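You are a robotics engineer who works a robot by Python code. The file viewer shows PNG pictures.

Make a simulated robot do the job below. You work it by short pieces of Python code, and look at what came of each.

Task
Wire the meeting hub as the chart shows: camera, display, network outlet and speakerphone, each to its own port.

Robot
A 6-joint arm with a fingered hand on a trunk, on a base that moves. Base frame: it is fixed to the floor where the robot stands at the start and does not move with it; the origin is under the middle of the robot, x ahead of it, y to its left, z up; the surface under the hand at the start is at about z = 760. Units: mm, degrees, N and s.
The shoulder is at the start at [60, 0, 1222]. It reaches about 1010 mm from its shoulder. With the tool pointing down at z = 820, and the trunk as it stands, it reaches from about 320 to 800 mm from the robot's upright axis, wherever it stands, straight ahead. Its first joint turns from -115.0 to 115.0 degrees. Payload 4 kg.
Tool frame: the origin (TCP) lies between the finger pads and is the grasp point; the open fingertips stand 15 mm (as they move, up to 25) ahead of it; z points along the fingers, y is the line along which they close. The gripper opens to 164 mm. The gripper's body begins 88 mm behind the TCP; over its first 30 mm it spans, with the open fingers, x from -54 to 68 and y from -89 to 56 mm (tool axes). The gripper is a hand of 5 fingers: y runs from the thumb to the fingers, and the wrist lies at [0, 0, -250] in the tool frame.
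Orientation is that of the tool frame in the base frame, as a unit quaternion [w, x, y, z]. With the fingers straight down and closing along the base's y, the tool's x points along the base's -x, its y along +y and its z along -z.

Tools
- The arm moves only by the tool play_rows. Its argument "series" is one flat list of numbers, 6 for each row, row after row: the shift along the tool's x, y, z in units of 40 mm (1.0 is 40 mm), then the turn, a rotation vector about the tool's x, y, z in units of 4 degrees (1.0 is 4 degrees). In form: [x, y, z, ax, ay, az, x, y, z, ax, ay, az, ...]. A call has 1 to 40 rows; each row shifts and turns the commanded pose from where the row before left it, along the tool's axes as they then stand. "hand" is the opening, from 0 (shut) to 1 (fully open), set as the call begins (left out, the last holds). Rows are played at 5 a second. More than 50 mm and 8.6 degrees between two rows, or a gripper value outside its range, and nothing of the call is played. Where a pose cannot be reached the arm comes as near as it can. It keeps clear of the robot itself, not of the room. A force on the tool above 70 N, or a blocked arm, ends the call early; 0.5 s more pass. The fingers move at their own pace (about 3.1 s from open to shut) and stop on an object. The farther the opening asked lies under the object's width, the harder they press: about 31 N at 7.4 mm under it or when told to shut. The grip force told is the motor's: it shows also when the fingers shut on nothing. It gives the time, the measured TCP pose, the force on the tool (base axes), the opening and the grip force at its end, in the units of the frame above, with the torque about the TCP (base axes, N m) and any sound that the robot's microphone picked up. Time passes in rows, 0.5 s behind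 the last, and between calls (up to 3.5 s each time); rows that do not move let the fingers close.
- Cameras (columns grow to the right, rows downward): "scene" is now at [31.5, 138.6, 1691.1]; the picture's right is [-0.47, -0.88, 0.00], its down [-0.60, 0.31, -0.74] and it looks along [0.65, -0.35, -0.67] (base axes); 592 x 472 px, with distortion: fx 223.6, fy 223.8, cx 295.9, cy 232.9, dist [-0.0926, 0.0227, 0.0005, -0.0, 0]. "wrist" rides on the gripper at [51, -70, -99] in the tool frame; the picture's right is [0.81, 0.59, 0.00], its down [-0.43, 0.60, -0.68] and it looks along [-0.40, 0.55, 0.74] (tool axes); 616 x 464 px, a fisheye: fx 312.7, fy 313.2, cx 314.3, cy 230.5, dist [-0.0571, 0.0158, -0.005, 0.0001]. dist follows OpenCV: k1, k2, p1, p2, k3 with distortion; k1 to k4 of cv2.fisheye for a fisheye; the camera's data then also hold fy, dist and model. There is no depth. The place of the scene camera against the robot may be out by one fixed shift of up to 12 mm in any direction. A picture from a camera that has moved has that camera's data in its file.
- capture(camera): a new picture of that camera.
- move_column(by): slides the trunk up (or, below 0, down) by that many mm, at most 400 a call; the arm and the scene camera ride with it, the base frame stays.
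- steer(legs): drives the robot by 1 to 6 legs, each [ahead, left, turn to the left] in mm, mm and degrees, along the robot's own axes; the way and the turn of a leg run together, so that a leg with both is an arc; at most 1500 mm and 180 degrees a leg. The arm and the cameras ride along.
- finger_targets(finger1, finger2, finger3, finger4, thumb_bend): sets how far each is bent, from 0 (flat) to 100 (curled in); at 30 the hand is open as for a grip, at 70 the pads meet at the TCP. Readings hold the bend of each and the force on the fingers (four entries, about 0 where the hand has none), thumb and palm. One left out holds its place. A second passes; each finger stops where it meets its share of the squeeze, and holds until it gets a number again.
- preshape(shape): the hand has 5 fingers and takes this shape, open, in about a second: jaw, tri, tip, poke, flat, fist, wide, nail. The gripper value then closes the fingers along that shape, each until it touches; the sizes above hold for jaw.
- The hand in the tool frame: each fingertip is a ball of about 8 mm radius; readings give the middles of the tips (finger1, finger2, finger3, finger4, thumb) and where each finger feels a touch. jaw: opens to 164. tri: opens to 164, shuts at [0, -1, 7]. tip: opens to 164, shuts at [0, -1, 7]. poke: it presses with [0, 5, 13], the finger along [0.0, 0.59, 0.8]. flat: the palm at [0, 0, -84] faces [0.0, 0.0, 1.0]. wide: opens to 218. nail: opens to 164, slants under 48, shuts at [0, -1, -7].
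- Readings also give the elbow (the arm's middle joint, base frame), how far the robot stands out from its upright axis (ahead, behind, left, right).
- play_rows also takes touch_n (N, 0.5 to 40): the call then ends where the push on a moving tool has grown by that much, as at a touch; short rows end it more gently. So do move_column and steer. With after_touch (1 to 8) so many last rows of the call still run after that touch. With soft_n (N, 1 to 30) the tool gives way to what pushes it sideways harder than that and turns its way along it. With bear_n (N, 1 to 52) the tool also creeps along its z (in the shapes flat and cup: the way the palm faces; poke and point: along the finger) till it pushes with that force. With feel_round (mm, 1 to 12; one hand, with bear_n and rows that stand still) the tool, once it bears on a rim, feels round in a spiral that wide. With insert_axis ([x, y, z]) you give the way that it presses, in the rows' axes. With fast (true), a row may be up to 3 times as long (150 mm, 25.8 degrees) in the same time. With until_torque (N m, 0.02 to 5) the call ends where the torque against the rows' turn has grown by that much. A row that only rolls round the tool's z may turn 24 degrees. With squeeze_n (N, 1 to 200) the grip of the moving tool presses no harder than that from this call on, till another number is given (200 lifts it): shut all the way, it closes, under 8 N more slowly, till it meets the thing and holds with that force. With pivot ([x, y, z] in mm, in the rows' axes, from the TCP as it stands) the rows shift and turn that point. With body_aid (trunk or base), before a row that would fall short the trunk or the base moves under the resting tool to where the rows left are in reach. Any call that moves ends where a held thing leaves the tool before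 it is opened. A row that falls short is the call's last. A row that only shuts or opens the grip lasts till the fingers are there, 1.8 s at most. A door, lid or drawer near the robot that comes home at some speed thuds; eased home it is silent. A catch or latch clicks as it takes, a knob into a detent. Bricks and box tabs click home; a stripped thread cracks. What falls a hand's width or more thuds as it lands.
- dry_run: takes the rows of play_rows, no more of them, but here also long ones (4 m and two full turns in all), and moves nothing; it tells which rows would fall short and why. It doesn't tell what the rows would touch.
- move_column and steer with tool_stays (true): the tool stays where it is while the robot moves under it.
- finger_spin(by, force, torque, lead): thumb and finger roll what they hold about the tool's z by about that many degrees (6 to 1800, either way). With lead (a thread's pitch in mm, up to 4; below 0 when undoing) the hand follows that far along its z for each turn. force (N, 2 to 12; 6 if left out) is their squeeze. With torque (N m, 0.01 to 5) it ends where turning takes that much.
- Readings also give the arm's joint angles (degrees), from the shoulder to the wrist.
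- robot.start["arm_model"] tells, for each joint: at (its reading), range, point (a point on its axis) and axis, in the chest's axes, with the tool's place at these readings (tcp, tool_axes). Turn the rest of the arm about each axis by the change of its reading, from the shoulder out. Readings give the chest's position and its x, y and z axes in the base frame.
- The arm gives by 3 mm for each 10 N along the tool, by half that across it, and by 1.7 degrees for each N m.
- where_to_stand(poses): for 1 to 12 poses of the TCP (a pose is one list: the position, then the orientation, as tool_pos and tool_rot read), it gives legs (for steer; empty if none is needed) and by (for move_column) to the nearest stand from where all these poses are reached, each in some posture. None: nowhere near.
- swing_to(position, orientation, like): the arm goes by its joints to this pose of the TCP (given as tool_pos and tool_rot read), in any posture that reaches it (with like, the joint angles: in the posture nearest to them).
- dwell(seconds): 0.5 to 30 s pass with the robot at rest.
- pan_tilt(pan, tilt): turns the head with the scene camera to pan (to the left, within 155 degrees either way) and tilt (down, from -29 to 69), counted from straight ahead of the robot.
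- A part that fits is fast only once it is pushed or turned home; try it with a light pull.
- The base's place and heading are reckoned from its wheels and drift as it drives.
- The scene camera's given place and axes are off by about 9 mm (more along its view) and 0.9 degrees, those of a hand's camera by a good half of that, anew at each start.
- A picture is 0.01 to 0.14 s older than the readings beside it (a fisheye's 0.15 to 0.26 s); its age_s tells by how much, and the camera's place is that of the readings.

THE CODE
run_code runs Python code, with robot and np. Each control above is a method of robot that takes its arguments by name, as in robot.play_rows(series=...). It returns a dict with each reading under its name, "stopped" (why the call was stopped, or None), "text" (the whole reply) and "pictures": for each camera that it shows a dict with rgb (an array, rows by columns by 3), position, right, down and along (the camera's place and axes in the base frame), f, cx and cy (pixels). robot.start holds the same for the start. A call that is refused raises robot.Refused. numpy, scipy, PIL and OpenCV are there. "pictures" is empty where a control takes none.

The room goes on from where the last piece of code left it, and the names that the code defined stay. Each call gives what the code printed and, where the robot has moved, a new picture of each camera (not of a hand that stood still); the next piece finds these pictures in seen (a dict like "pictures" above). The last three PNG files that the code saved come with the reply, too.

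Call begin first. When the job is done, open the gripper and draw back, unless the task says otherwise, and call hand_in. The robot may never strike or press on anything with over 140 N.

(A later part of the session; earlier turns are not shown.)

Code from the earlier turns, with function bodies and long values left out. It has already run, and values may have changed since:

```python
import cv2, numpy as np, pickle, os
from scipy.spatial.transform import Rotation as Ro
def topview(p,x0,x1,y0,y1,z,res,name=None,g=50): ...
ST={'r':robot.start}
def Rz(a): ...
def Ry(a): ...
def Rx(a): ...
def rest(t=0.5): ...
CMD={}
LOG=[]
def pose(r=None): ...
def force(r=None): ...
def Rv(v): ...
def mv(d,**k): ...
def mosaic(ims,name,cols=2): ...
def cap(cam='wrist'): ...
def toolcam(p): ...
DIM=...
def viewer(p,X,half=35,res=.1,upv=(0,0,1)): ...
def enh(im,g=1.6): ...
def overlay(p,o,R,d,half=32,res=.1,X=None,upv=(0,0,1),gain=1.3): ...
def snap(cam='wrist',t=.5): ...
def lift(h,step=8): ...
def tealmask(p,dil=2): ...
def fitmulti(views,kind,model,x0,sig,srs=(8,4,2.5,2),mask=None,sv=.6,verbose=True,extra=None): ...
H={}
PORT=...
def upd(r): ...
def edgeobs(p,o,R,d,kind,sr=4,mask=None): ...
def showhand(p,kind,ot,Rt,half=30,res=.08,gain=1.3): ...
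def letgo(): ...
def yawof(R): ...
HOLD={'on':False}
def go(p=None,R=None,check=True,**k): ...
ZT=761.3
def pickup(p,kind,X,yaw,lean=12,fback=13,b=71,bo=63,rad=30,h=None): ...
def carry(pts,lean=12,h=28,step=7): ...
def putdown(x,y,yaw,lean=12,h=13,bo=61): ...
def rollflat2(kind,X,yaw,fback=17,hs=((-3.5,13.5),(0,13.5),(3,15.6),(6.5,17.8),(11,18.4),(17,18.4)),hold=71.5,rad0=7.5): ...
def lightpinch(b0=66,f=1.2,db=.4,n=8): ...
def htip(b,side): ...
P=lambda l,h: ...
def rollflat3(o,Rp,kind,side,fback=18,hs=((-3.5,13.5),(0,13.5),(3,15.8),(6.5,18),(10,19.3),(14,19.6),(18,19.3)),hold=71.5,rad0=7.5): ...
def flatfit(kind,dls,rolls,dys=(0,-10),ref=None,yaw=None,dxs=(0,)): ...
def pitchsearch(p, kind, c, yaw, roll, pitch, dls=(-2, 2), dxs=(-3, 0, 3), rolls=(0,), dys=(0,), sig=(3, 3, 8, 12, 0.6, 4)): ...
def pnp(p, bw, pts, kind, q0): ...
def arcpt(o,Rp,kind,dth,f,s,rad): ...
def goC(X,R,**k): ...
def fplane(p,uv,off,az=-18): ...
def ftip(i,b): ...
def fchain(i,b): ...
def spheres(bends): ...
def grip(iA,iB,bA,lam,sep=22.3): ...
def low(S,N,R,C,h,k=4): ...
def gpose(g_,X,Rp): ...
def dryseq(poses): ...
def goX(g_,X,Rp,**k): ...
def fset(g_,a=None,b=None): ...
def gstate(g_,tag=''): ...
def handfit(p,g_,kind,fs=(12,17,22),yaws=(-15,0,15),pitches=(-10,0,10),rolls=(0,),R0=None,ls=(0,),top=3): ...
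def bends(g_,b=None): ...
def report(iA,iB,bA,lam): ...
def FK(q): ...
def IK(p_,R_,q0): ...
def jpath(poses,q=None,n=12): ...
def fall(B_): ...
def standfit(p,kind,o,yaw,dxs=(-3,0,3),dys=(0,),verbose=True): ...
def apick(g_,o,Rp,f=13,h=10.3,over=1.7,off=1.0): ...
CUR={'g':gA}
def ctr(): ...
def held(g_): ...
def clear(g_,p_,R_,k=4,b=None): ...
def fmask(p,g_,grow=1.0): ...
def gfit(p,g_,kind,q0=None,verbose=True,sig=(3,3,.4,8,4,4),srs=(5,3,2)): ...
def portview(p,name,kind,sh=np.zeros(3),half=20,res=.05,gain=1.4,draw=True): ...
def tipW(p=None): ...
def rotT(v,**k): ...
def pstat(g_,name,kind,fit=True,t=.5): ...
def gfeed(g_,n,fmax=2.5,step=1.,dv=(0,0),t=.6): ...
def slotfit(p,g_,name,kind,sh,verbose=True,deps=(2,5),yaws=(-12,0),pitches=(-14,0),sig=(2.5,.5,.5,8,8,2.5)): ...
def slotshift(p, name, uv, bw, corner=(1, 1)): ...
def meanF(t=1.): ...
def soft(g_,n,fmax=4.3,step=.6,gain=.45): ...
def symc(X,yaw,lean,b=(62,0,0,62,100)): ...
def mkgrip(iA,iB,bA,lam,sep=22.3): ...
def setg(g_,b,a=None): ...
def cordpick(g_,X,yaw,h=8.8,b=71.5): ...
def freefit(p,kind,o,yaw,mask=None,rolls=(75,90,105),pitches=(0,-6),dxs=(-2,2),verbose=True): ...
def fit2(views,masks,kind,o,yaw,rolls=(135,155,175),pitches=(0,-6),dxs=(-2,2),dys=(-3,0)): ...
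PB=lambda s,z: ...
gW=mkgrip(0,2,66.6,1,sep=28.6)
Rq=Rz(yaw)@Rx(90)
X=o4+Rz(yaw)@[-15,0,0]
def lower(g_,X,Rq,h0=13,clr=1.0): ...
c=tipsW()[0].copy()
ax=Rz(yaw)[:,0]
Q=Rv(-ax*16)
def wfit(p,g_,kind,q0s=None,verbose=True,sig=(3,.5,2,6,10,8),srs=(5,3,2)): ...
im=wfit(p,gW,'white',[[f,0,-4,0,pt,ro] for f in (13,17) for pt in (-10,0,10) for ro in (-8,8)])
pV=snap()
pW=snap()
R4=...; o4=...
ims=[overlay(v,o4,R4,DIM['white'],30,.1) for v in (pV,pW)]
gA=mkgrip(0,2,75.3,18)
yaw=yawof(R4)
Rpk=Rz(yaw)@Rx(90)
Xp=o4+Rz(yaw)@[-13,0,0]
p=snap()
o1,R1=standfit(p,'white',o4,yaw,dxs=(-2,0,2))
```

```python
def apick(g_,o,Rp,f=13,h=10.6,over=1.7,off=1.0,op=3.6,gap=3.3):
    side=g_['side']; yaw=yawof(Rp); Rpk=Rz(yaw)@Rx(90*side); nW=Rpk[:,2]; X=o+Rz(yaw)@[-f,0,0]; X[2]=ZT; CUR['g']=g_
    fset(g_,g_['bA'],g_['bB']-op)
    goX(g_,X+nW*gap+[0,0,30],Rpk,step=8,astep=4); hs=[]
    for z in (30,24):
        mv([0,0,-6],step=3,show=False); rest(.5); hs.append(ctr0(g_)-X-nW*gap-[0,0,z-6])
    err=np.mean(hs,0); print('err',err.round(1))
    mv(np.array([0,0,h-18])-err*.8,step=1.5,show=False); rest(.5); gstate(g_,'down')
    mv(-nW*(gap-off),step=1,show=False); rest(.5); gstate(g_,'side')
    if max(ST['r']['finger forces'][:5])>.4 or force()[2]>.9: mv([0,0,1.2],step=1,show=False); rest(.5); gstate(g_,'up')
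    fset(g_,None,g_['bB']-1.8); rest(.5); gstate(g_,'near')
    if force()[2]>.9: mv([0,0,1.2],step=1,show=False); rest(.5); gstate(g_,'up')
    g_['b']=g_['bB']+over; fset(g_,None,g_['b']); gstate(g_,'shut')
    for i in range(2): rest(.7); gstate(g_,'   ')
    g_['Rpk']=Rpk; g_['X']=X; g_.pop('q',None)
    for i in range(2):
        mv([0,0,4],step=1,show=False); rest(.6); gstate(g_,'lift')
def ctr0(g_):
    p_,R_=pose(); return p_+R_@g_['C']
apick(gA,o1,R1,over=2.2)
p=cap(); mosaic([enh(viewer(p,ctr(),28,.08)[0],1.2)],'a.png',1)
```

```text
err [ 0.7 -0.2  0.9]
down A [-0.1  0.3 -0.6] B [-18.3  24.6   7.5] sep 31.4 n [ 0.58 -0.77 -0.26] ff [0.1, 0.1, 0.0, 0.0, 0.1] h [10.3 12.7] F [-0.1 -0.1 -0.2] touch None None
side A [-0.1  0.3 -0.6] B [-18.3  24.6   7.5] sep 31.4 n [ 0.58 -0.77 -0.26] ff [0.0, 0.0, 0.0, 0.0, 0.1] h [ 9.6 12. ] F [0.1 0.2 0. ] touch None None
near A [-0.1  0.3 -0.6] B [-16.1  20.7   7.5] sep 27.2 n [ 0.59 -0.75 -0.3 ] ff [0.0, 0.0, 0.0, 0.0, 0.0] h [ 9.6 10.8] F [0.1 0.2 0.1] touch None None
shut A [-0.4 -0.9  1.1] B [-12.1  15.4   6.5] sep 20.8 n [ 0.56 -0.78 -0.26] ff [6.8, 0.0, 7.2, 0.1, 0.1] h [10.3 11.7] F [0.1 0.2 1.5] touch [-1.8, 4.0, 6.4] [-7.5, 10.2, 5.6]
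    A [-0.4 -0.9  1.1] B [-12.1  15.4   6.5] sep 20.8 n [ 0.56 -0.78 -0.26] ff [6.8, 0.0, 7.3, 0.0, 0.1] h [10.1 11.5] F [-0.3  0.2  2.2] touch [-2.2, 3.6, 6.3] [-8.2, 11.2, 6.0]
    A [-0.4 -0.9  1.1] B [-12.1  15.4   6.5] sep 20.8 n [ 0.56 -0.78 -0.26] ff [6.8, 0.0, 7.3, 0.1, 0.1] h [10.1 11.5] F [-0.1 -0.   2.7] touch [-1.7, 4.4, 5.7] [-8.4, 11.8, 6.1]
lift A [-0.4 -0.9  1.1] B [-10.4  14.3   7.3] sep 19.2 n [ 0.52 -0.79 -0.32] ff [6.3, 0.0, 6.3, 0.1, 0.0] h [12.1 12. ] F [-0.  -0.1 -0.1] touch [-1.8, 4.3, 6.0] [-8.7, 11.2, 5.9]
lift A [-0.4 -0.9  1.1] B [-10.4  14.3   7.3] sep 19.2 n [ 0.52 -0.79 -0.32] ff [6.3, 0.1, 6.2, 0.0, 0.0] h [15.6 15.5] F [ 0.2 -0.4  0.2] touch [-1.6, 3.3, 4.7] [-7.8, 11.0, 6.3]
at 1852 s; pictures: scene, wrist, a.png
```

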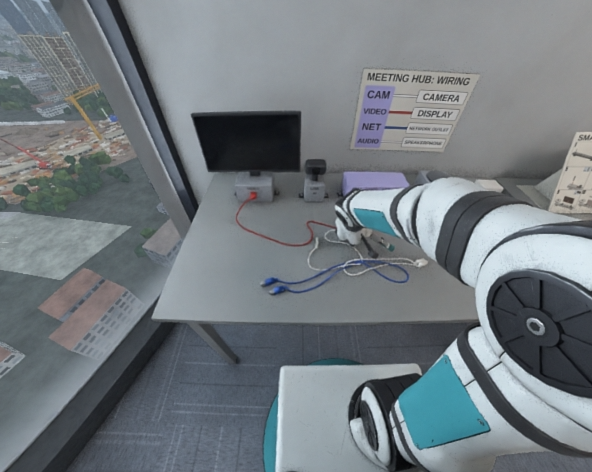

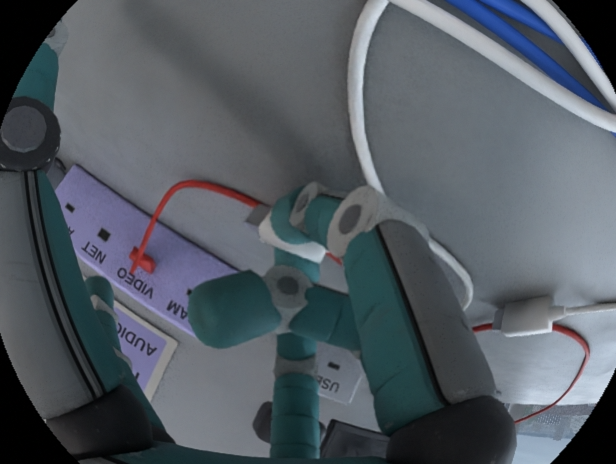

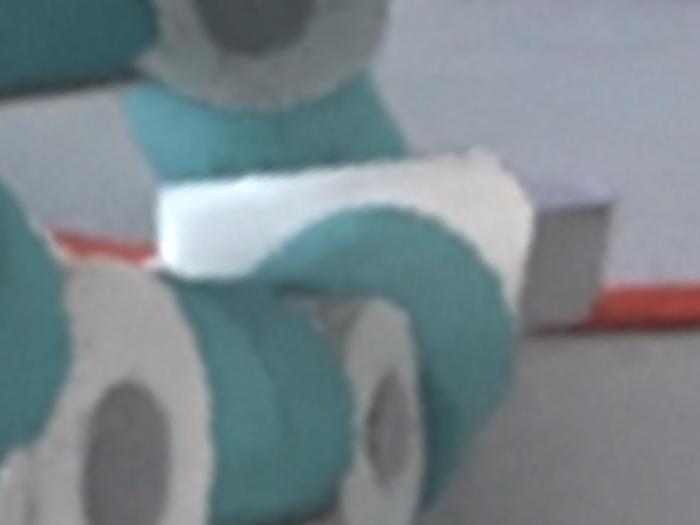

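```python
HOLD['on']=True
def route(g_,pts,step=3,astep=2.5,minclr=3):
    for X,yw,ro in pts:
        R_=Rz(yw)@Rx(ro); c=clear(g_,*gpose(g_,X,R_),k=2)
        if c[0][0]<minclr: print('TOO CLOSE',X,c); return False
        goX(g_,X,R_,step=step,astep=astep); rest(.5); r=ST['r']
        print(np.round(X),yw,ro,c[0],'ff',r['finger forces'][g_['iA']],r['finger forces'][g_['iB']],'F',force().round(1),'J',np.round(r['joint angles']))
        if not held(g_): print('LOST'); return False
    return True
okk=route(gA,[([712,185,ZT+50],-60,90),([725,185,ZT+62],-25,75),([745,180,ZT+70],-10,40),([775,165,ZT+72],-3,5),([810,146,ZT+62],0,-3),([835,144,ZT+52],0,-5)])
if okk:
    p=snap(); gfit(p,gA,'white',[14,-2.5,0,0,2,10])
    mv(PORT['CAM']+[-8,0,2]-tipW(),step=2,touch_n=2,show=False); p,sh,e=pstat(gA,'CAM','white',t=.8)
    mosaic([portview(p,'CAM','white',sh,draw=False),portview(p,'CAM','white',sh)],'a.png',2)
```

```text
[712. 185. 811.] -60 90 (42.0, 'desk', 'f3.tip') ff 6.3 6.2 F [-0.  -0.  -0.4] J [ -5.  -4.   0. 128. -24.  31. -46.]
[725. 185. 823.] -25 75 (51.1, 'desk', 'f3.tip') ff 6.3 6.3 F [-0.4  0.  -0.4] J [  -1.   -0.    0.  119.   -8.   39. -101.]
[745. 180. 831.] -10 40 (51.7, 'cambase', 'f4.tip') ff 6.3 6.5 F [ 0.4  0.3 -0.4] J [-14.  10.   0. 109. -42.  57. -93.]
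[775. 165. 833.] -3 5 (27.5, 'cambase', 'f4.2') ff 6.2 6.4 F [ 0.2 -0.2 -0.3] J [-21.  24.   0. 106. -72.  75. -86.]
[810. 146. 823.] 0 -3 (22.9, 'cambase', 'f4.1') ff 6.4 6.5 F [-0.2  0.1 -0.4] J [-20.  30.   0. 103. -80.  76. -86.]
[835. 144. 813.] 0 -5 (11.2, 'desk', 'f3.1') ff 6.3 6.4 F [-0.5  0.1  0.1] J [-19.  34.   0.  98. -82.  77. -86.]
q [13.4 -1.2 -0.  -0.6 -0.3  5.8] n 21 world ypr [-0.9 -0.2  0.8]
 A [ 0.8 -0.9  0.6] B [-10.4  14.3   7.3] sep 20.0 n [ 0.56 -0.76 -0.33] ff [6.4, 0.0, 6.4, 0.0, 0.1] h [55.1 35.1] F [-0.1  0.4 -0.2] touch [-2.0, 3.6, 5.1] [-8.7, 11.0, 6.4]
q [13.4 -1.3  0.  -0.5  0.6  7.9] n 22 world ypr [-0.8  0.7  2.9]
sh [ 0.2  1.  -0.7] tip-port [-6.2  0.1  1.5] clear [(1.9, 'desk', 'f3.1'), (10.8, 'cambase', 'f4.0')]
at 1877 s; pictures: scene, wrist, a.png
```

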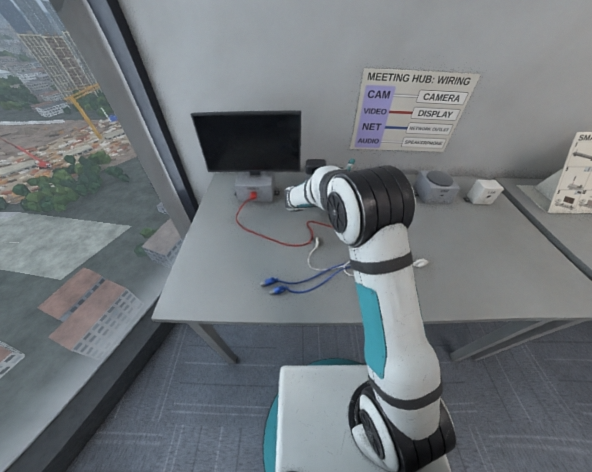

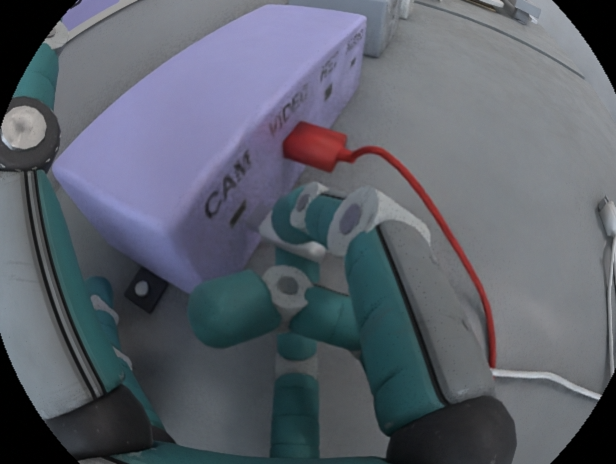

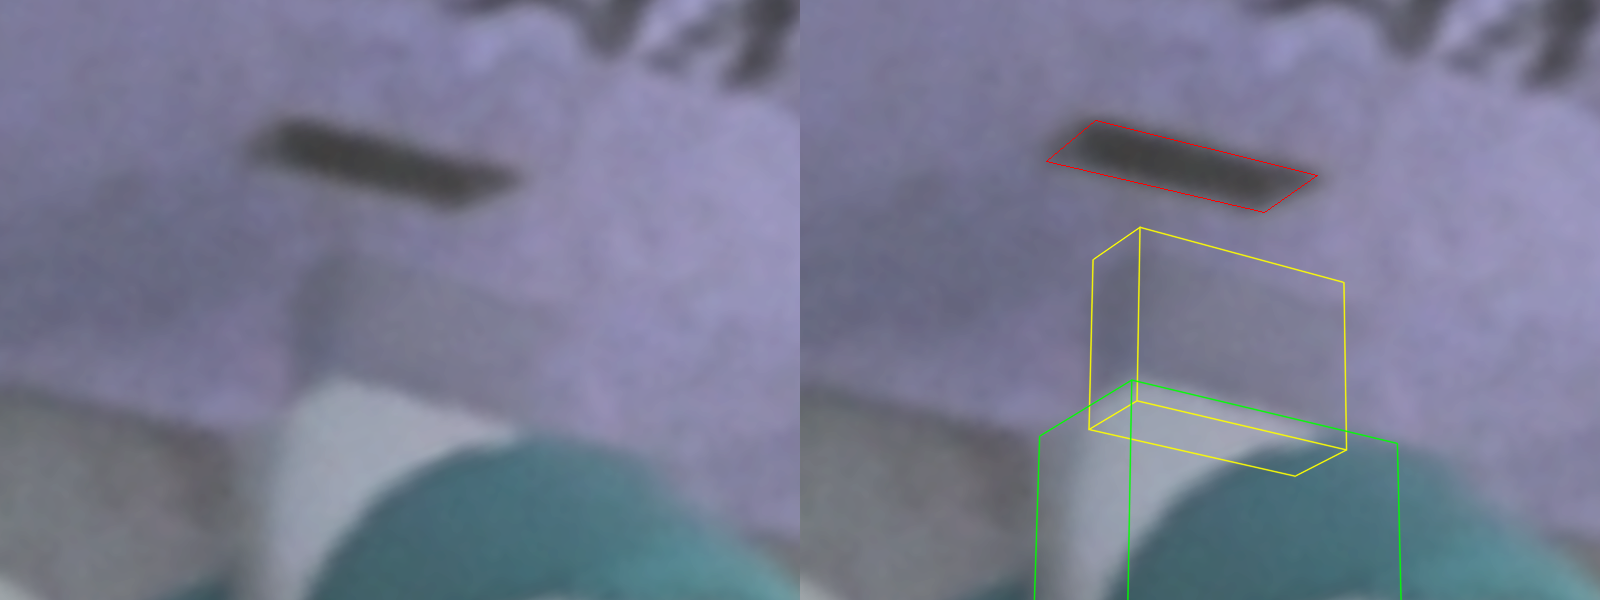

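```python
rotT([-4,0,0]); p,sh,e=pstat(gA,'CAM','white',t=.8)
mv(np.array([-3.5,0,0])+sh-e,step=1,show=False); p,sh2,e=pstat(gA,'CAM','white',t=.8)
mosaic([portview(p,'CAM','white',sh2,draw=False),portview(p,'CAM','white',sh2)],'a.png',2)
```

```text
A [ 0.8 -0.9  0.6] B [-10.4  14.3   7.3] sep 20.0 n [ 0.56 -0.76 -0.33] ff [6.2, 0.0, 6.4, 0.1, 0.0] h [56.1 36.3] F [-0.4  0.1 -0.3] touch [-1.7, 3.9, 5.4] [-7.7, 11.0, 6.0]
q [13.4 -1.3  0.  -0.7  1.   7.5] n 22 world ypr [-1.   0.7 -1.6]
sh [-0.2 -0.1 -0.3] tip-port [-6.9 -0.6  2.6] clear [(-0.7, 'desk', 'f3.1'), (11.3, 'cambase', 'f4.0')]
 A [ 0.8 -0.9  0.6] B [-10.4  14.3   7.3] sep 20.0 n [ 0.56 -0.76 -0.33] ff [6.3, 0.1, 6.4, 0.0, 0.0] h [53.8 34. ] F [-0.6  0.   0. ] touch [-1.9, 4.0, 4.9] [-8.5, 10.0, 5.8]
q [13.5 -1.4  0.  -1.8  1.8  6. ] n 18 world ypr [-2.2  1.4 -3.2]
sh [-0.1 -0.1 -0.4] tip-port [-3.2 -0.6  0.1] clear [(-3.0, 'desk', 'f3.1'), (9.9, 'cambase', 'f4.0')]
at 1881 s; pictures: scene, wrist, a.png
```

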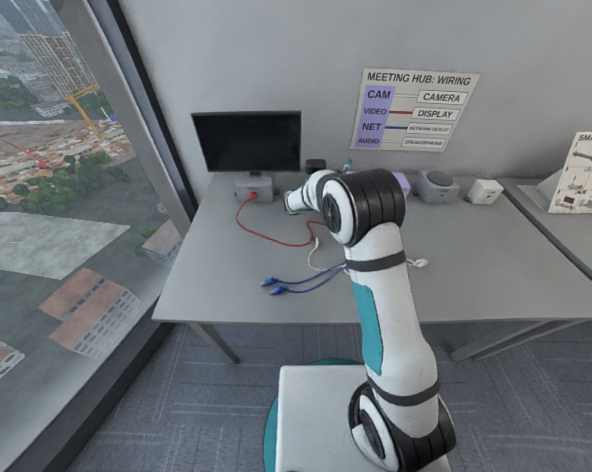

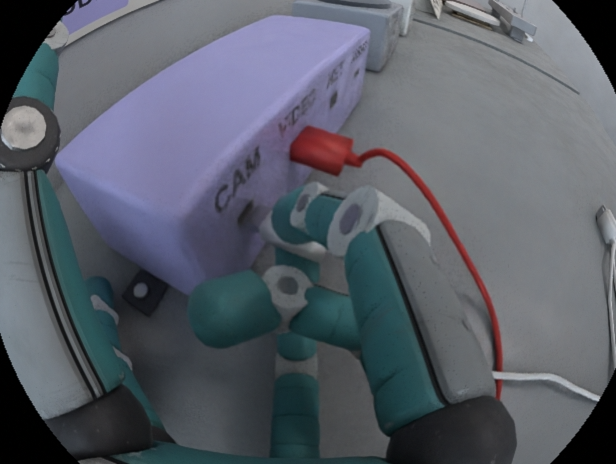

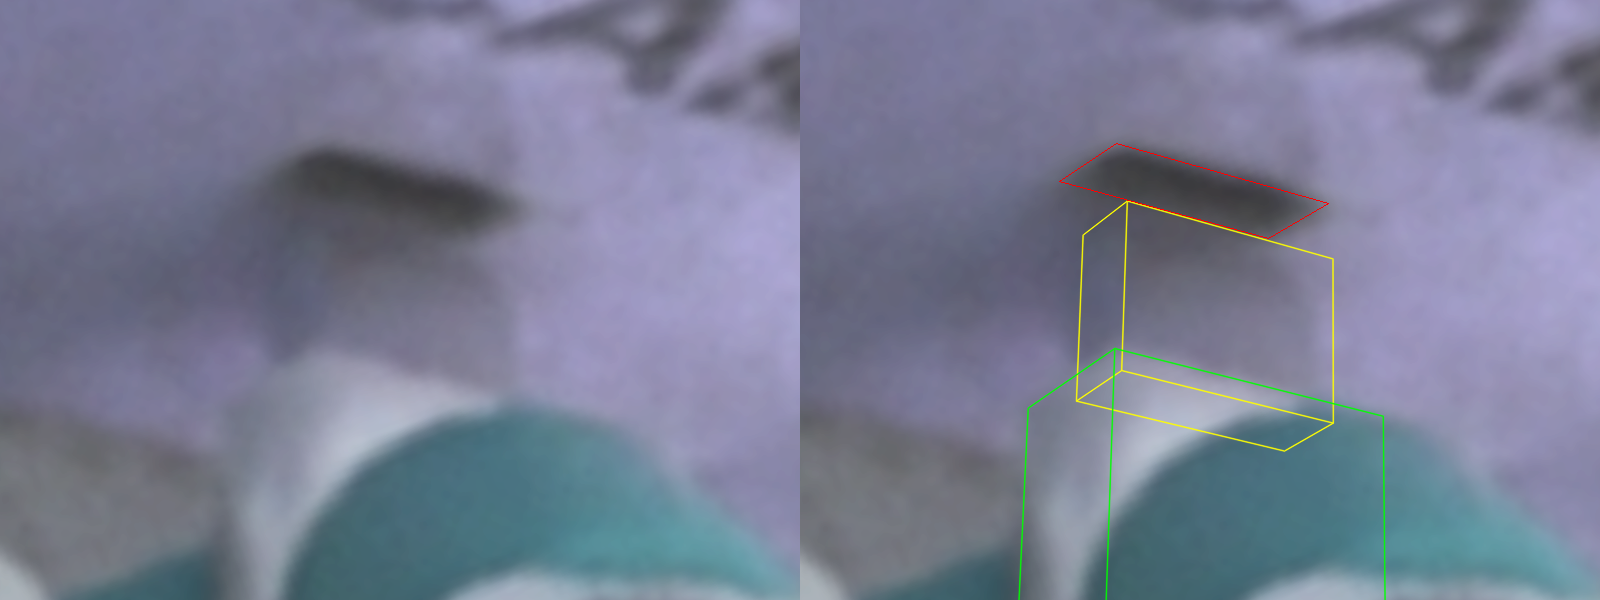

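```python
gfeed(gA,9,fmax=2.6,step=.9)
def pv(name,half=26,res=.07,t=.6):
    p=snap(t=t); return p,enh(viewer(p,PORT[name]+[-12,0,0],half,res,upv=(1,0,0))[0],1.4)
p,im=pv('CAM'); mosaic([im],'a.png',1)
```

```text
0.9 F [0.  0.2 0.1] ff 6.3 6.4 c [ 0.3 -1.5  2.5]
 1.8 F [-0.   0.4  0.1] ff 6.2 6.5 c [ 0.3 -1.5  2.5]
 2.7 F [-0.9 -0.1  0. ] ff 6.5 6.4 c [ 0.2 -1.5  2.2]
 3.6 F [-1.3  0.2  0.3] ff 6.9 6.4 c [-0.3 -1.7  1.2]
 4.5 F [-2.2  0.7  0.4] ff 7.0 6.6 c [-0.3 -1.7  1.2]
 5.4 F [-2.5  0.9  0.9] ff 7.4 6.7 c [-0.4 -2.3  1.3]
 6.3 F [-3.   0.3  0.4] ff 7.6 6.7 c [-0.4 -2.3  1.3]
at 1889 s; pictures: scene, wrist, a.png
```

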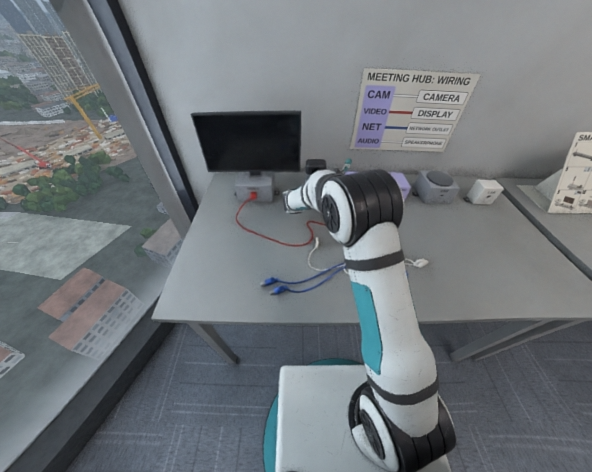

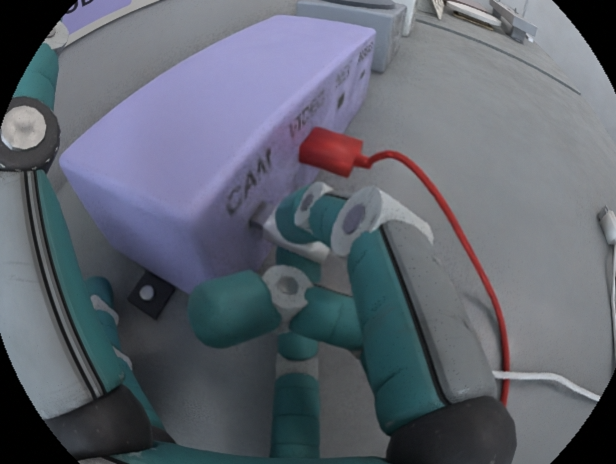

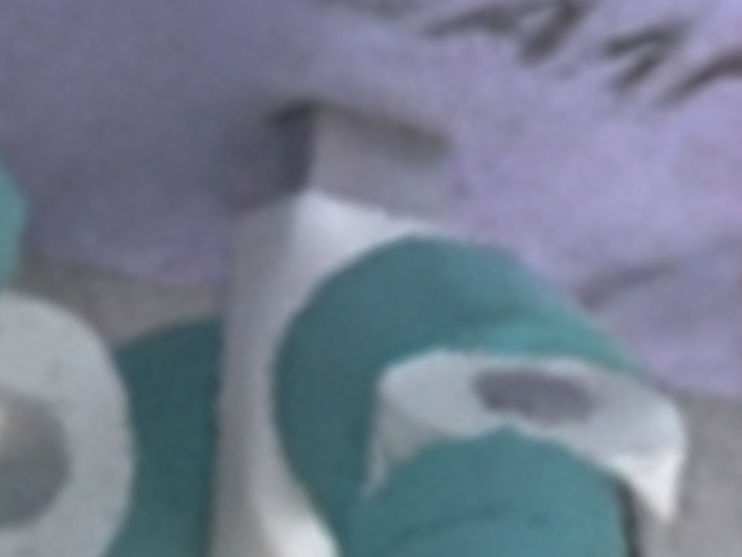

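```python
ims=[im]
soft(gA,4,fmax=4.6,step=.7,gain=.5); p,im=pv('CAM'); ims.append(im)
soft(gA,4,fmax=6.0,step=.7,gain=.5); p,im=pv('CAM'); ims.append(im); gstate(gA)
mosaic(ims,'a.png',3)
```

```text
0 F [-2.9  0.6  0.6] ff 7.5 6.6 c [-0.4 -2.3  1.3] pos [-21.4   2.2  -1.8]
1 F [-3.4  0.3  0.2] ff 7.3 7.1 c [-1.1 -2.1  1.7] pos [-20.6   2.5  -1.8]
2 F [-4.7  0.7  0. ] ff 7.2 7.2 c [-1.8 -2.   1.2] pos [-21.3   2.3  -1.6]
0 F [-4.2  0.9  0.2] ff 7.2 7.2 c [-1.8 -2.   1.2] pos [-21.3   2.3  -1.6]
1 F [-4.7  0.9  0.2] ff 7.8 7.2 c [-1.8 -2.   1.2] pos [-20.8   1.5  -1.5]
2 F [-4.5  0.2  0.2] ff 7.5 7.1 c [-1.8 -2.2  0.8] pos [-19.3   3.1  -0.2]
3 F [-5.6  0.8  0.7] ff 7.7 6.9 c [-2.  -2.7  1.5] pos [-19.2   2.9   0.1]
 A [-0.3  0.4  0. ] B [-11.1  18.8   8.6] sep 23.0 n [ 0.47 -0.8  -0.37] ff [2.3, 0.0, 2.3, 0.1, 0.0] h [51.8 29.5] F [-0.6 -0.4  0.6] touch [-4.2, 5.1, 2.4] [-6.5, 14.6, 6.6]
at 1900 s; pictures: scene, wrist
```

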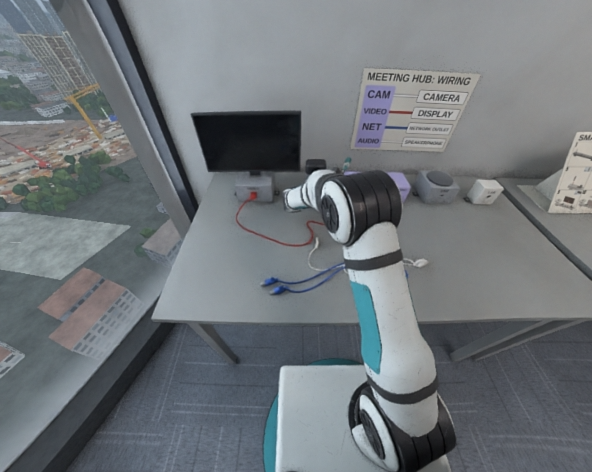

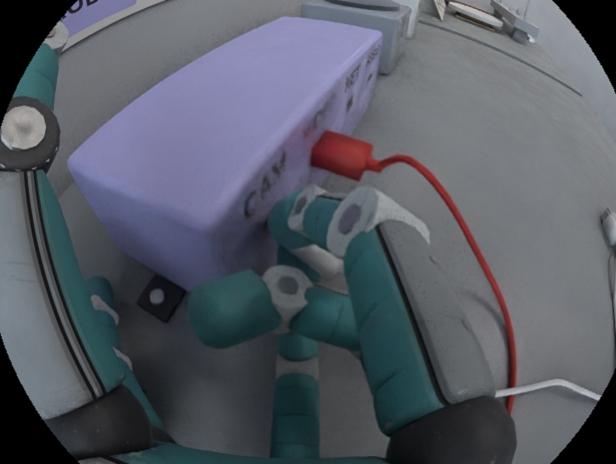

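```python
p=cap(); ims.append(enh(viewer(p,PORT['CAM']+[-12,0,0],26,.07,upv=(1,0,0))[0],1.4)); print([i.shape for i in ims]); mosaic(ims,'d.png',2); gstate(gA)
```

```text
[(557, 742, 3), (557, 742, 3), (557, 742, 3), (557, 742, 3)]
 A [-0.3  0.4  0. ] B [-11.1  18.8   8.6] sep 23.0 n [ 0.47 -0.8  -0.37] ff [2.3, 0.0, 2.3, 0.1, 0.0] h [51.8 29.5] F [-0.6 -0.4  0.6] touch [-4.2, 5.1, 2.4] [-6.5, 14.6, 6.6]
at 1901 s; pictures: d.png
```

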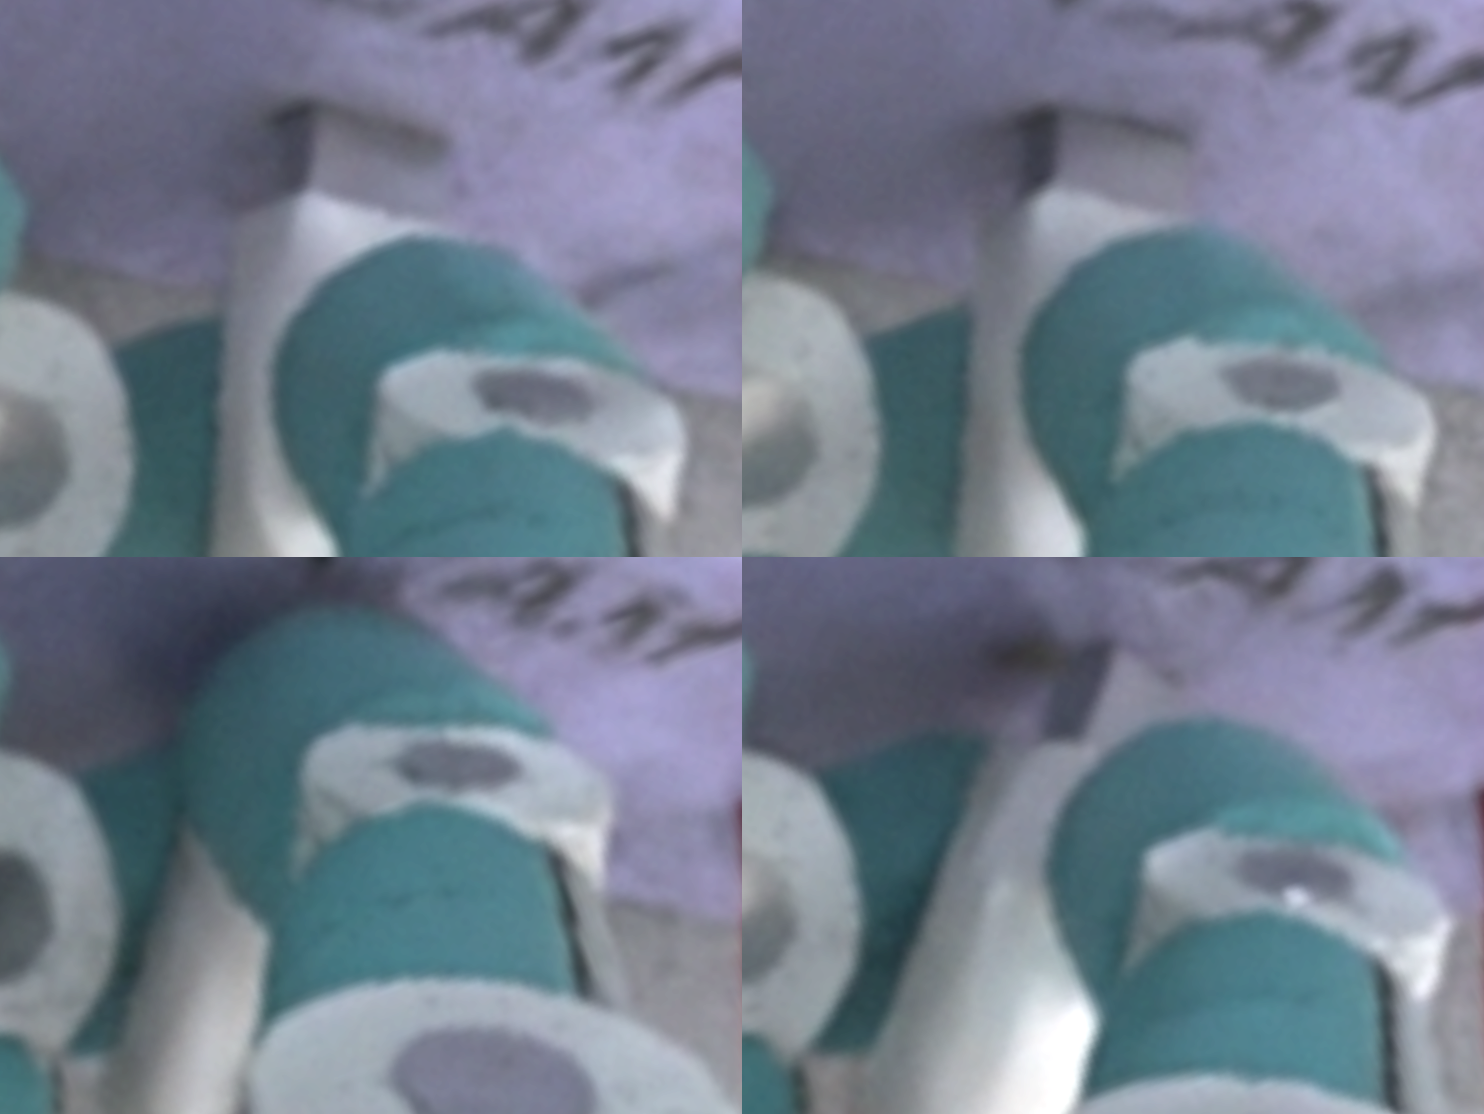

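```python
HOLD['on']=False
mv([-8,0,4],step=1.5,show=False); rest(.5); gstate(gA)
okk=route(gA,[([830,146,ZT+55],0,0),([780,165,ZT+60],-3,15),([730,190,ZT+50],-10,55),([695,205,ZT+35],-15,90)],step=2.5,astep=2)
p=snap(); print(type(LOG),len(LOG)); print(LOG[-1] if len(LOG) else None)
```

```text
A [ 4.8 -0.1  2.8] B [-12.5  12.6   5.9] sep 21.7 n [ 0.8  -0.59 -0.14] ff [4.6, 0.0, 4.6, 0.1, 0.1] h [59.3 38.4] F [0.  0.1 0.1] touch [-0.5, 2.8, 4.4] [-7.2, 8.8, 6.1]
[830. 146. 816.] 0 0 (15.4, 'cambase', 'f4.1') ff 4.5 4.6 F [-0.1 -0.1 -0.2] J [-18.  31.   0. 100. -79.  74. -87.]
[780. 165. 821.] -3 15 (25.1, 'cambase', 'f4.2') ff 4.5 4.6 F [0.1 0.2 0. ] J [-19.  20.   0. 107. -65.  67. -88.]
[730. 190. 811.] -10 55 (35.6, 'desk', 'f3.tip') ff 4.6 4.5 F [ 0.2  0.1 -0.5] J [  -8.    4.    0.  116.  -28.   46. -100.]
[695. 205. 796.] -15 90 (27.0, 'desk', 'f3.tip') ff 4.7 4.6 F [0.2 0.1 0. ] J [   8.   -4.    0.  129.   31.   32. -146.]
<class 'list'> 755
(1920.9, array([691.85, 193.9 , 795.72]), array([[-0.79, -0.41,  0.45],
       [-0.35,  0.91,  0.22],
       [-0.5 ,  0.02, -0.87]]), (array([691.17, 192.31, 797.2 ]), array([[-0.79, -0.41,  0.45],
       [-0.35,  0.91,  0.21],
       [-0.5 ,  0.01, -0.87]])))
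at 1922 s; pictures: scene, wrist
```

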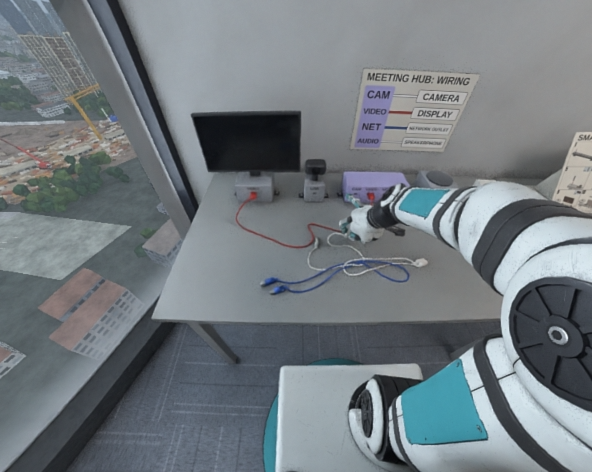

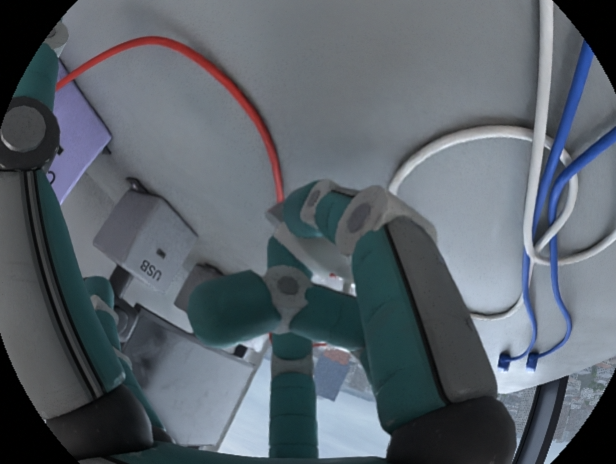

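```python
r=mv([0,0,-21],step=1.5,touch_n=1.5,show=False); rest(.5); gstate(gA)
fset(gA,74.3,59); rest(.8); lift(12,step=2); lift(28); pV=snap(); mv([-5,22,0],step=6,show=False); pW=snap()
topview(pW,630,760,140,280,ZT+8,.25,'b.png')
```

```text
A [4.6 1.2 2.4] B [-13.3  12.1   5.8] sep 21.2 n [ 0.84 -0.51 -0.16] ff [4.7, 0.1, 4.6, 0.1, 0.0] h [ 9.6 15.7] F [ 0.2  0.3 -0. ] touch [-0.6, 2.6, 3.8] [-7.1, 9.0, 4.7]
at 1933 s; pictures: scene, wrist, b.png
```

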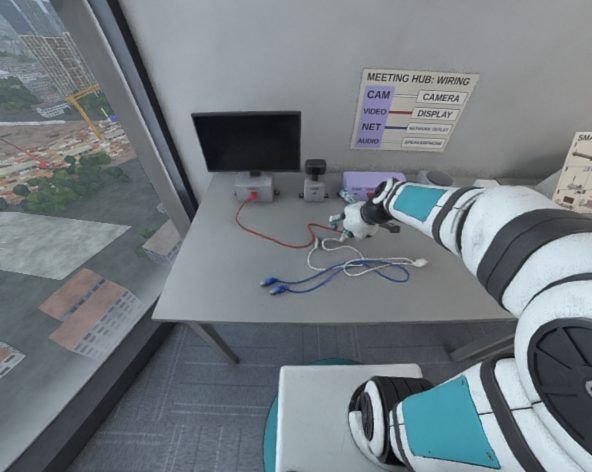

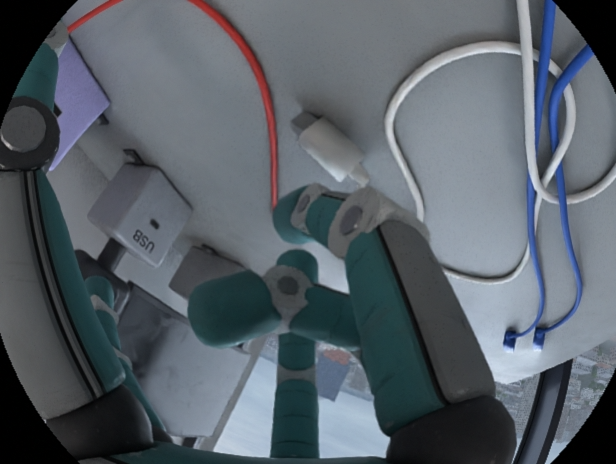

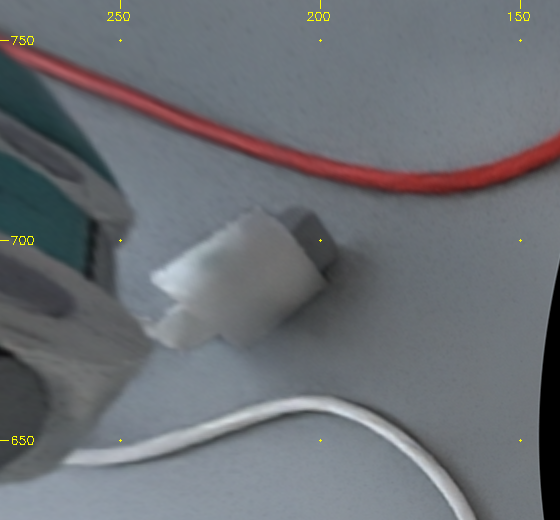

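```python
def locate(views,kind,o,yaw,rolls=(90,),dxs=(-4,0,4),dys=(-4,0,4)):
    o4,R4=fit2(views,[tealmask(v,2) for v in views],kind,o,yaw,rolls=rolls,pitches=(0,),dxs=dxs,dys=dys)
    return o4,R4,[overlay(v,o4,R4,DIM[kind],30,.1) for v in views]
o4,R4,ims=locate([pV,pW],'white',[698,207],-52)
gA=mkgrip(0,2,75.0,18); yaw=yawof(R4); Rpk=Rz(yaw)@Rx(90); Xp=o4+Rz(yaw)@[-13,0,0]; Xp[2]=ZT
goX(gA,Xp+Rz(yaw)@[0,8,42],Rpk,step=8,astep=4); p=snap()
o1,R1=standfit(p,'white',o4,yaw,dxs=(-2,0,2)); ims.append(overlay(p,o1,R1,DIM['white'],30,.1))
if np.linalg.norm(o1-o4)<3: 
    apick(gA,o1,R1,f=15,over=4.5)
    p=cap(); ims.append(enh(viewer(p,ctr(),30,.1)[0],1.2))
mosaic(ims,'a.png',2)
```

```text
[(878, 40, [696.7, 205.6, -53.1, 761.2, 79.1, -2.6]), (824, 38, [696.1, 204.2, -50.9, 761.1, 72.1, -4.2]), (802, 36, [696.2, 204.9, -52.0, 761.1, 74.6, -3.6]), (473, 24, [697.0, 204.9, -49.1, 760.9, 85.0, -5.7])]
[(576, 29, [698.1, 206.1, -52.1]), (497, 25, [698.4, 205.6, -52.1]), (471, 25, [697.9, 206.3, -52.5])]
err [-0.1 -1.2  0.8]
down A [-1.3  1.7 -0.6] B [-17.6  22.9   6.7] sep 27.7 n [ 0.59 -0.76 -0.26] ff [0.0, 0.0, 0.0, 0.0, 0.0] h [11.7 13.1] F [-0.3  0.2 -0. ] touch None None
side A [-1.3  1.7 -0.6] B [-17.6  22.9   6.7] sep 27.7 n [ 0.59 -0.76 -0.26] ff [0.0, 0.0, 0.1, 0.0, 0.1] h [12.1 13.5] F [-0.4 -0.1 -0.1] touch None None
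near A [-1.3  1.7 -0.6] B [-15.7  21.3   5.9] sep 25.2 n [ 0.57 -0.78 -0.26] ff [0.1, 0.0, 0.0, 0.0, 0.1] h [12.2 13.4] F [-0.3 -0.1 -0. ] touch None None
shut A [ 0.9 -1.1  1.4] B [-10.8  15.4  11.1] sep 22.4 n [ 0.52 -0.74 -0.43] ff [4.3, 0.1, 7.2, 0.1, 0.1] h [11.5  8.7] F [-0.1  0.4  1.2] touch [-0.3, 4.3, 8.9] [-8.3, 12.7, 12.2]
    A [ 0.9 -1.1  1.4] B [-10.8  15.4  11.1] sep 22.4 n [ 0.52 -0.74 -0.43] ff [4.6, 0.1, 7.7, 0.1, 0.1] h [11.5  8.7] F [-0.3  0.6  3.3] touch [0.1, 3.6, 9.0] [-8.3, 13.5, 13.2]
    A [ 0.9 -1.1  1.4] B [-10.8  15.4  11.1] sep 22.4 n [ 0.52 -0.74 -0.43] ff [4.7, 0.0, 7.6, 0.0, 0.1] h [11.5  8.7] F [-0.6  0.6  3. ] touch [-0.6, 4.1, 9.5] [-7.7, 12.7, 13.1]
lift A [0.6 0.  0.1] B [-10.8  15.4  11.1] sep 22.1 n [ 0.52 -0.7  -0.5 ] ff [4.8, 0.0, 4.7, 0.1, 0.0] h [15.1 10.9] F [0.1 0.1 0. ] touch [-0.3, 5.1, 9.0] [-8.1, 11.3, 9.3]
lift A [0.6 0.  0.1] B [-10.8  15.4  11.1] sep 22.1 n [ 0.52 -0.7  -0.5 ] ff [4.8, 0.0, 4.8, 0.0, 0.1] h [18.1 13.9] F [ 0.3 -0.1 -0.2] touch [-1.1, 5.0, 9.5] [-7.3, 11.5, 9.1]
at 1950 s; pictures: scene, wrist, a.png
```

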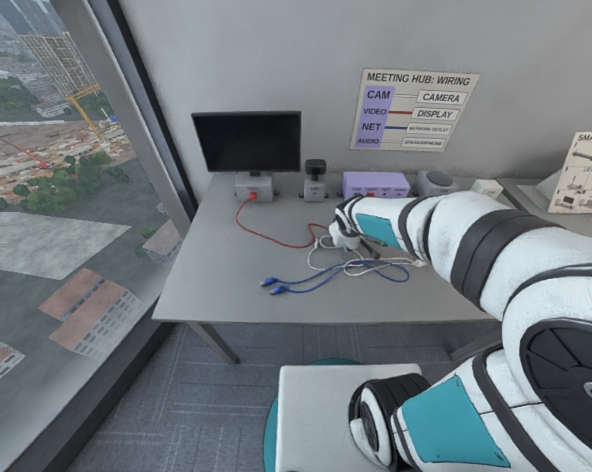

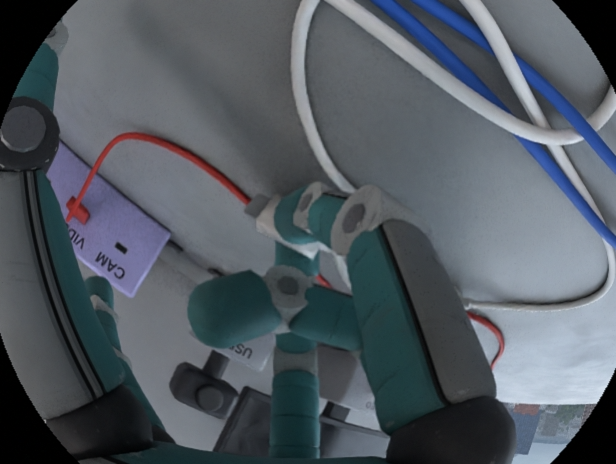

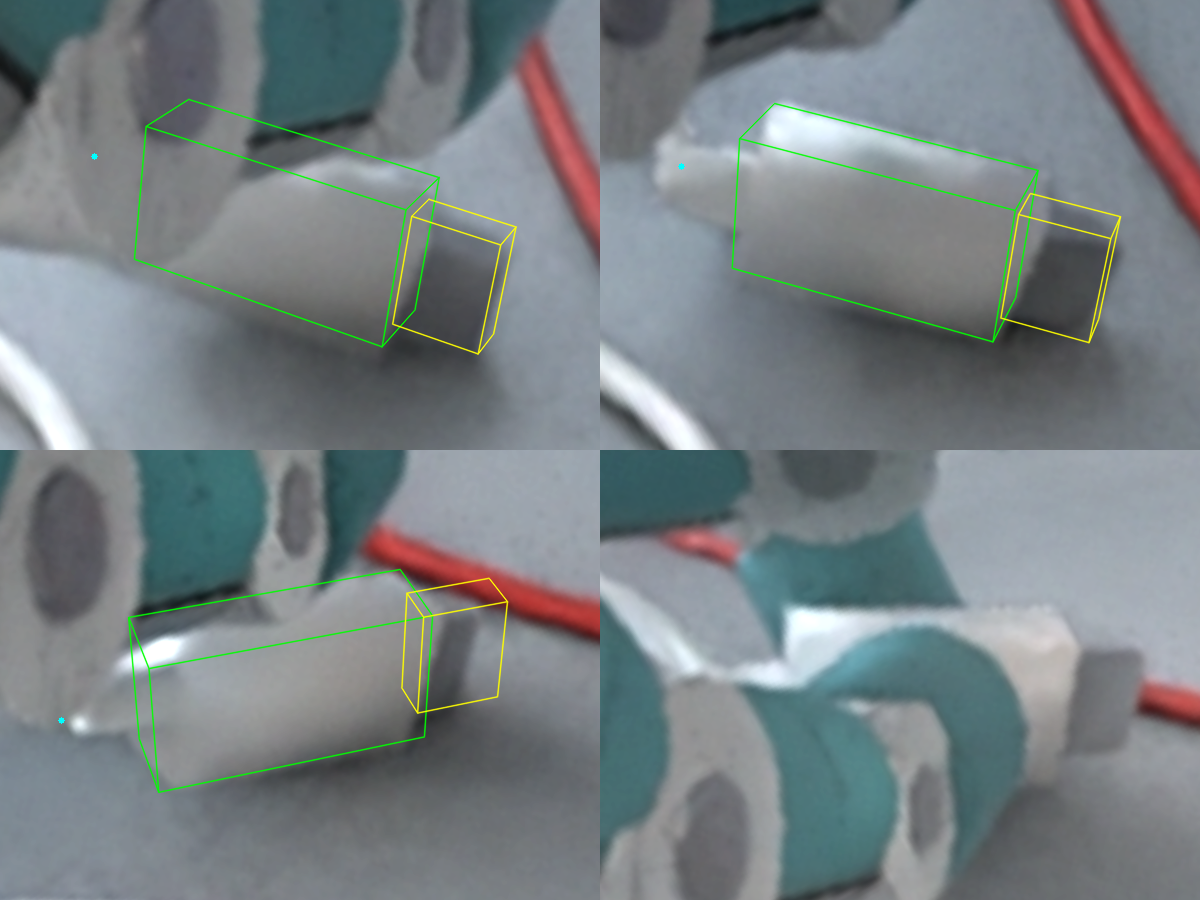

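```python
r=upd(robot.play_rows(series=[0]*12,squeeze_n=200)); gstate(gA,'cap'); print(r['bend'],r['gripper_force'])
for a,b in ((None,66.5),(None,67.5),(None,68.5)):
    r=fset(gA,a,b); gstate(gA,(a,b)); r=rest(1.2); gstate(gA,'   '); print(r['bend'],r['gripper_force'])
    if not held(gA): break
p=cap(); mosaic([enh(viewer(p,ctr(),30,.1)[0],1.2)],'a.png',1)
```

```text
cap A [-1.9 -1.9  0.2] B [-10.7  16.2  11.3] sep 23.0 n [ 0.38 -0.79 -0.48] ff [5.9, 0.0, 6.0, 0.1, 0.1] h [19.3 13.7] F [0.1 0.1 0. ] touch [-2.9, 3.3, 8.4] [-7.7, 11.4, 9.2]
[75.0, 100.0, 62.0, 1.0, 12.0] 5.4
(None, 66.5) A [ 1.3 -0.4  2.2] B [-16.8  22.   12.1] sep 30.5 n [ 0.59 -0.74 -0.33] ff [0.0, 0.0, 0.0, 0.0, 0.0] h [15.9 15.9] F [ 0.4  0.  -0.2] touch None None
    A [0.5 0.8 0. ] B [-16.8  22.   12.1] sep 29.9 n [ 0.58 -0.71 -0.4 ] ff [0.0, 0.0, 0.0, 0.0, 0.0] h [18.3 15.9] F [ 0.1 -0.1 -0.1] touch None None
[75.0, 100.0, 59.0, 1.0, 12.0] 0.0
at 1953 s; pictures: scene, wrist, a.png
```

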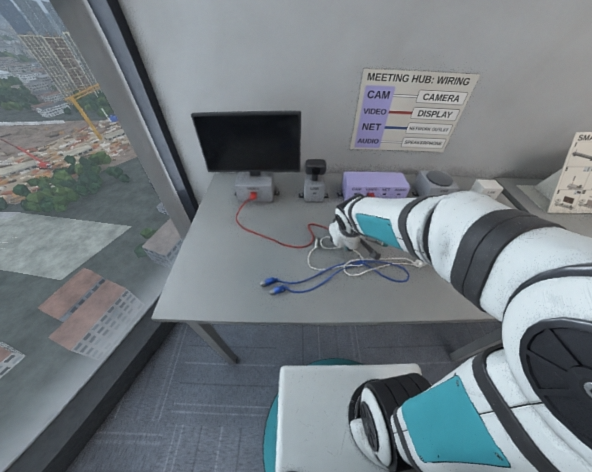

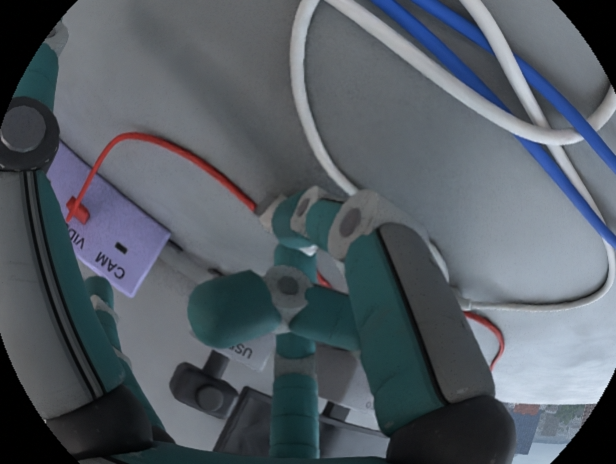

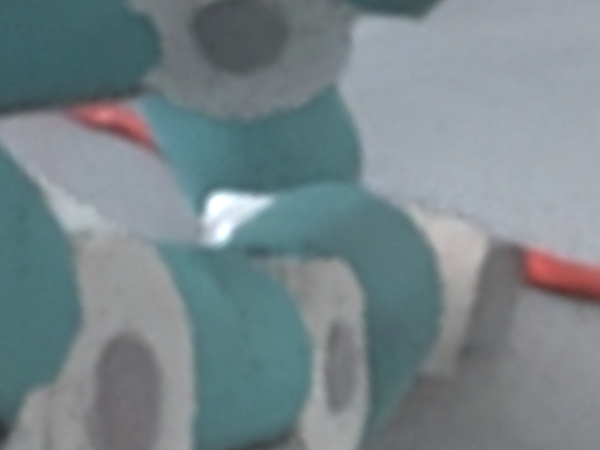

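```python
fset(gA,74.3,55); rest(.5); lift(12,step=2); lift(26); fset(gA,60,40); rest(.5); fset(gA,75,58); pV=snap(t=1); mv([12,14,0],step=6,show=False); pW=snap(); gstate(gA)
o1,R1=standfit(pW,'white',o1,yawof(R1),dxs=(-4,0,4),dys=(-3,0,3))
o4,R4,ims=locate([pV,pW],'white',o1,yawof(R1),dxs=(-2,2),dys=(0,))
ims.append(overlay(pW,o1,R1,DIM['white'],30,.1)); mosaic(ims,'a.png',3)
```

```text
A [-1.1 -0.3 -0.2] B [-21.7  27.4   7. ] sep 35.3 n [ 0.58 -0.79 -0.2 ] ff [0.0, 0.0, 0.1, 0.0, 0.0] h [57.6 61.1] F [ 0.1 -0.3 -0.4] touch None None
[(647, 26, [703.0, 208.2, -54.5]), (573, 27, [704.4, 208.4, -47.0]), (571, 27, [704.3, 208.6, -46.6]), (474, 22, [704.2, 207.9, -48.6])]
[(974, 46, [700.1, 207.8, -39.4, 759.4, 90.5, -10.8]), (604, 32, [699.0, 207.6, -41.6, 760.4, 91.3, -9.1])]
at 1962 s; pictures: scene, wrist, a.png
```

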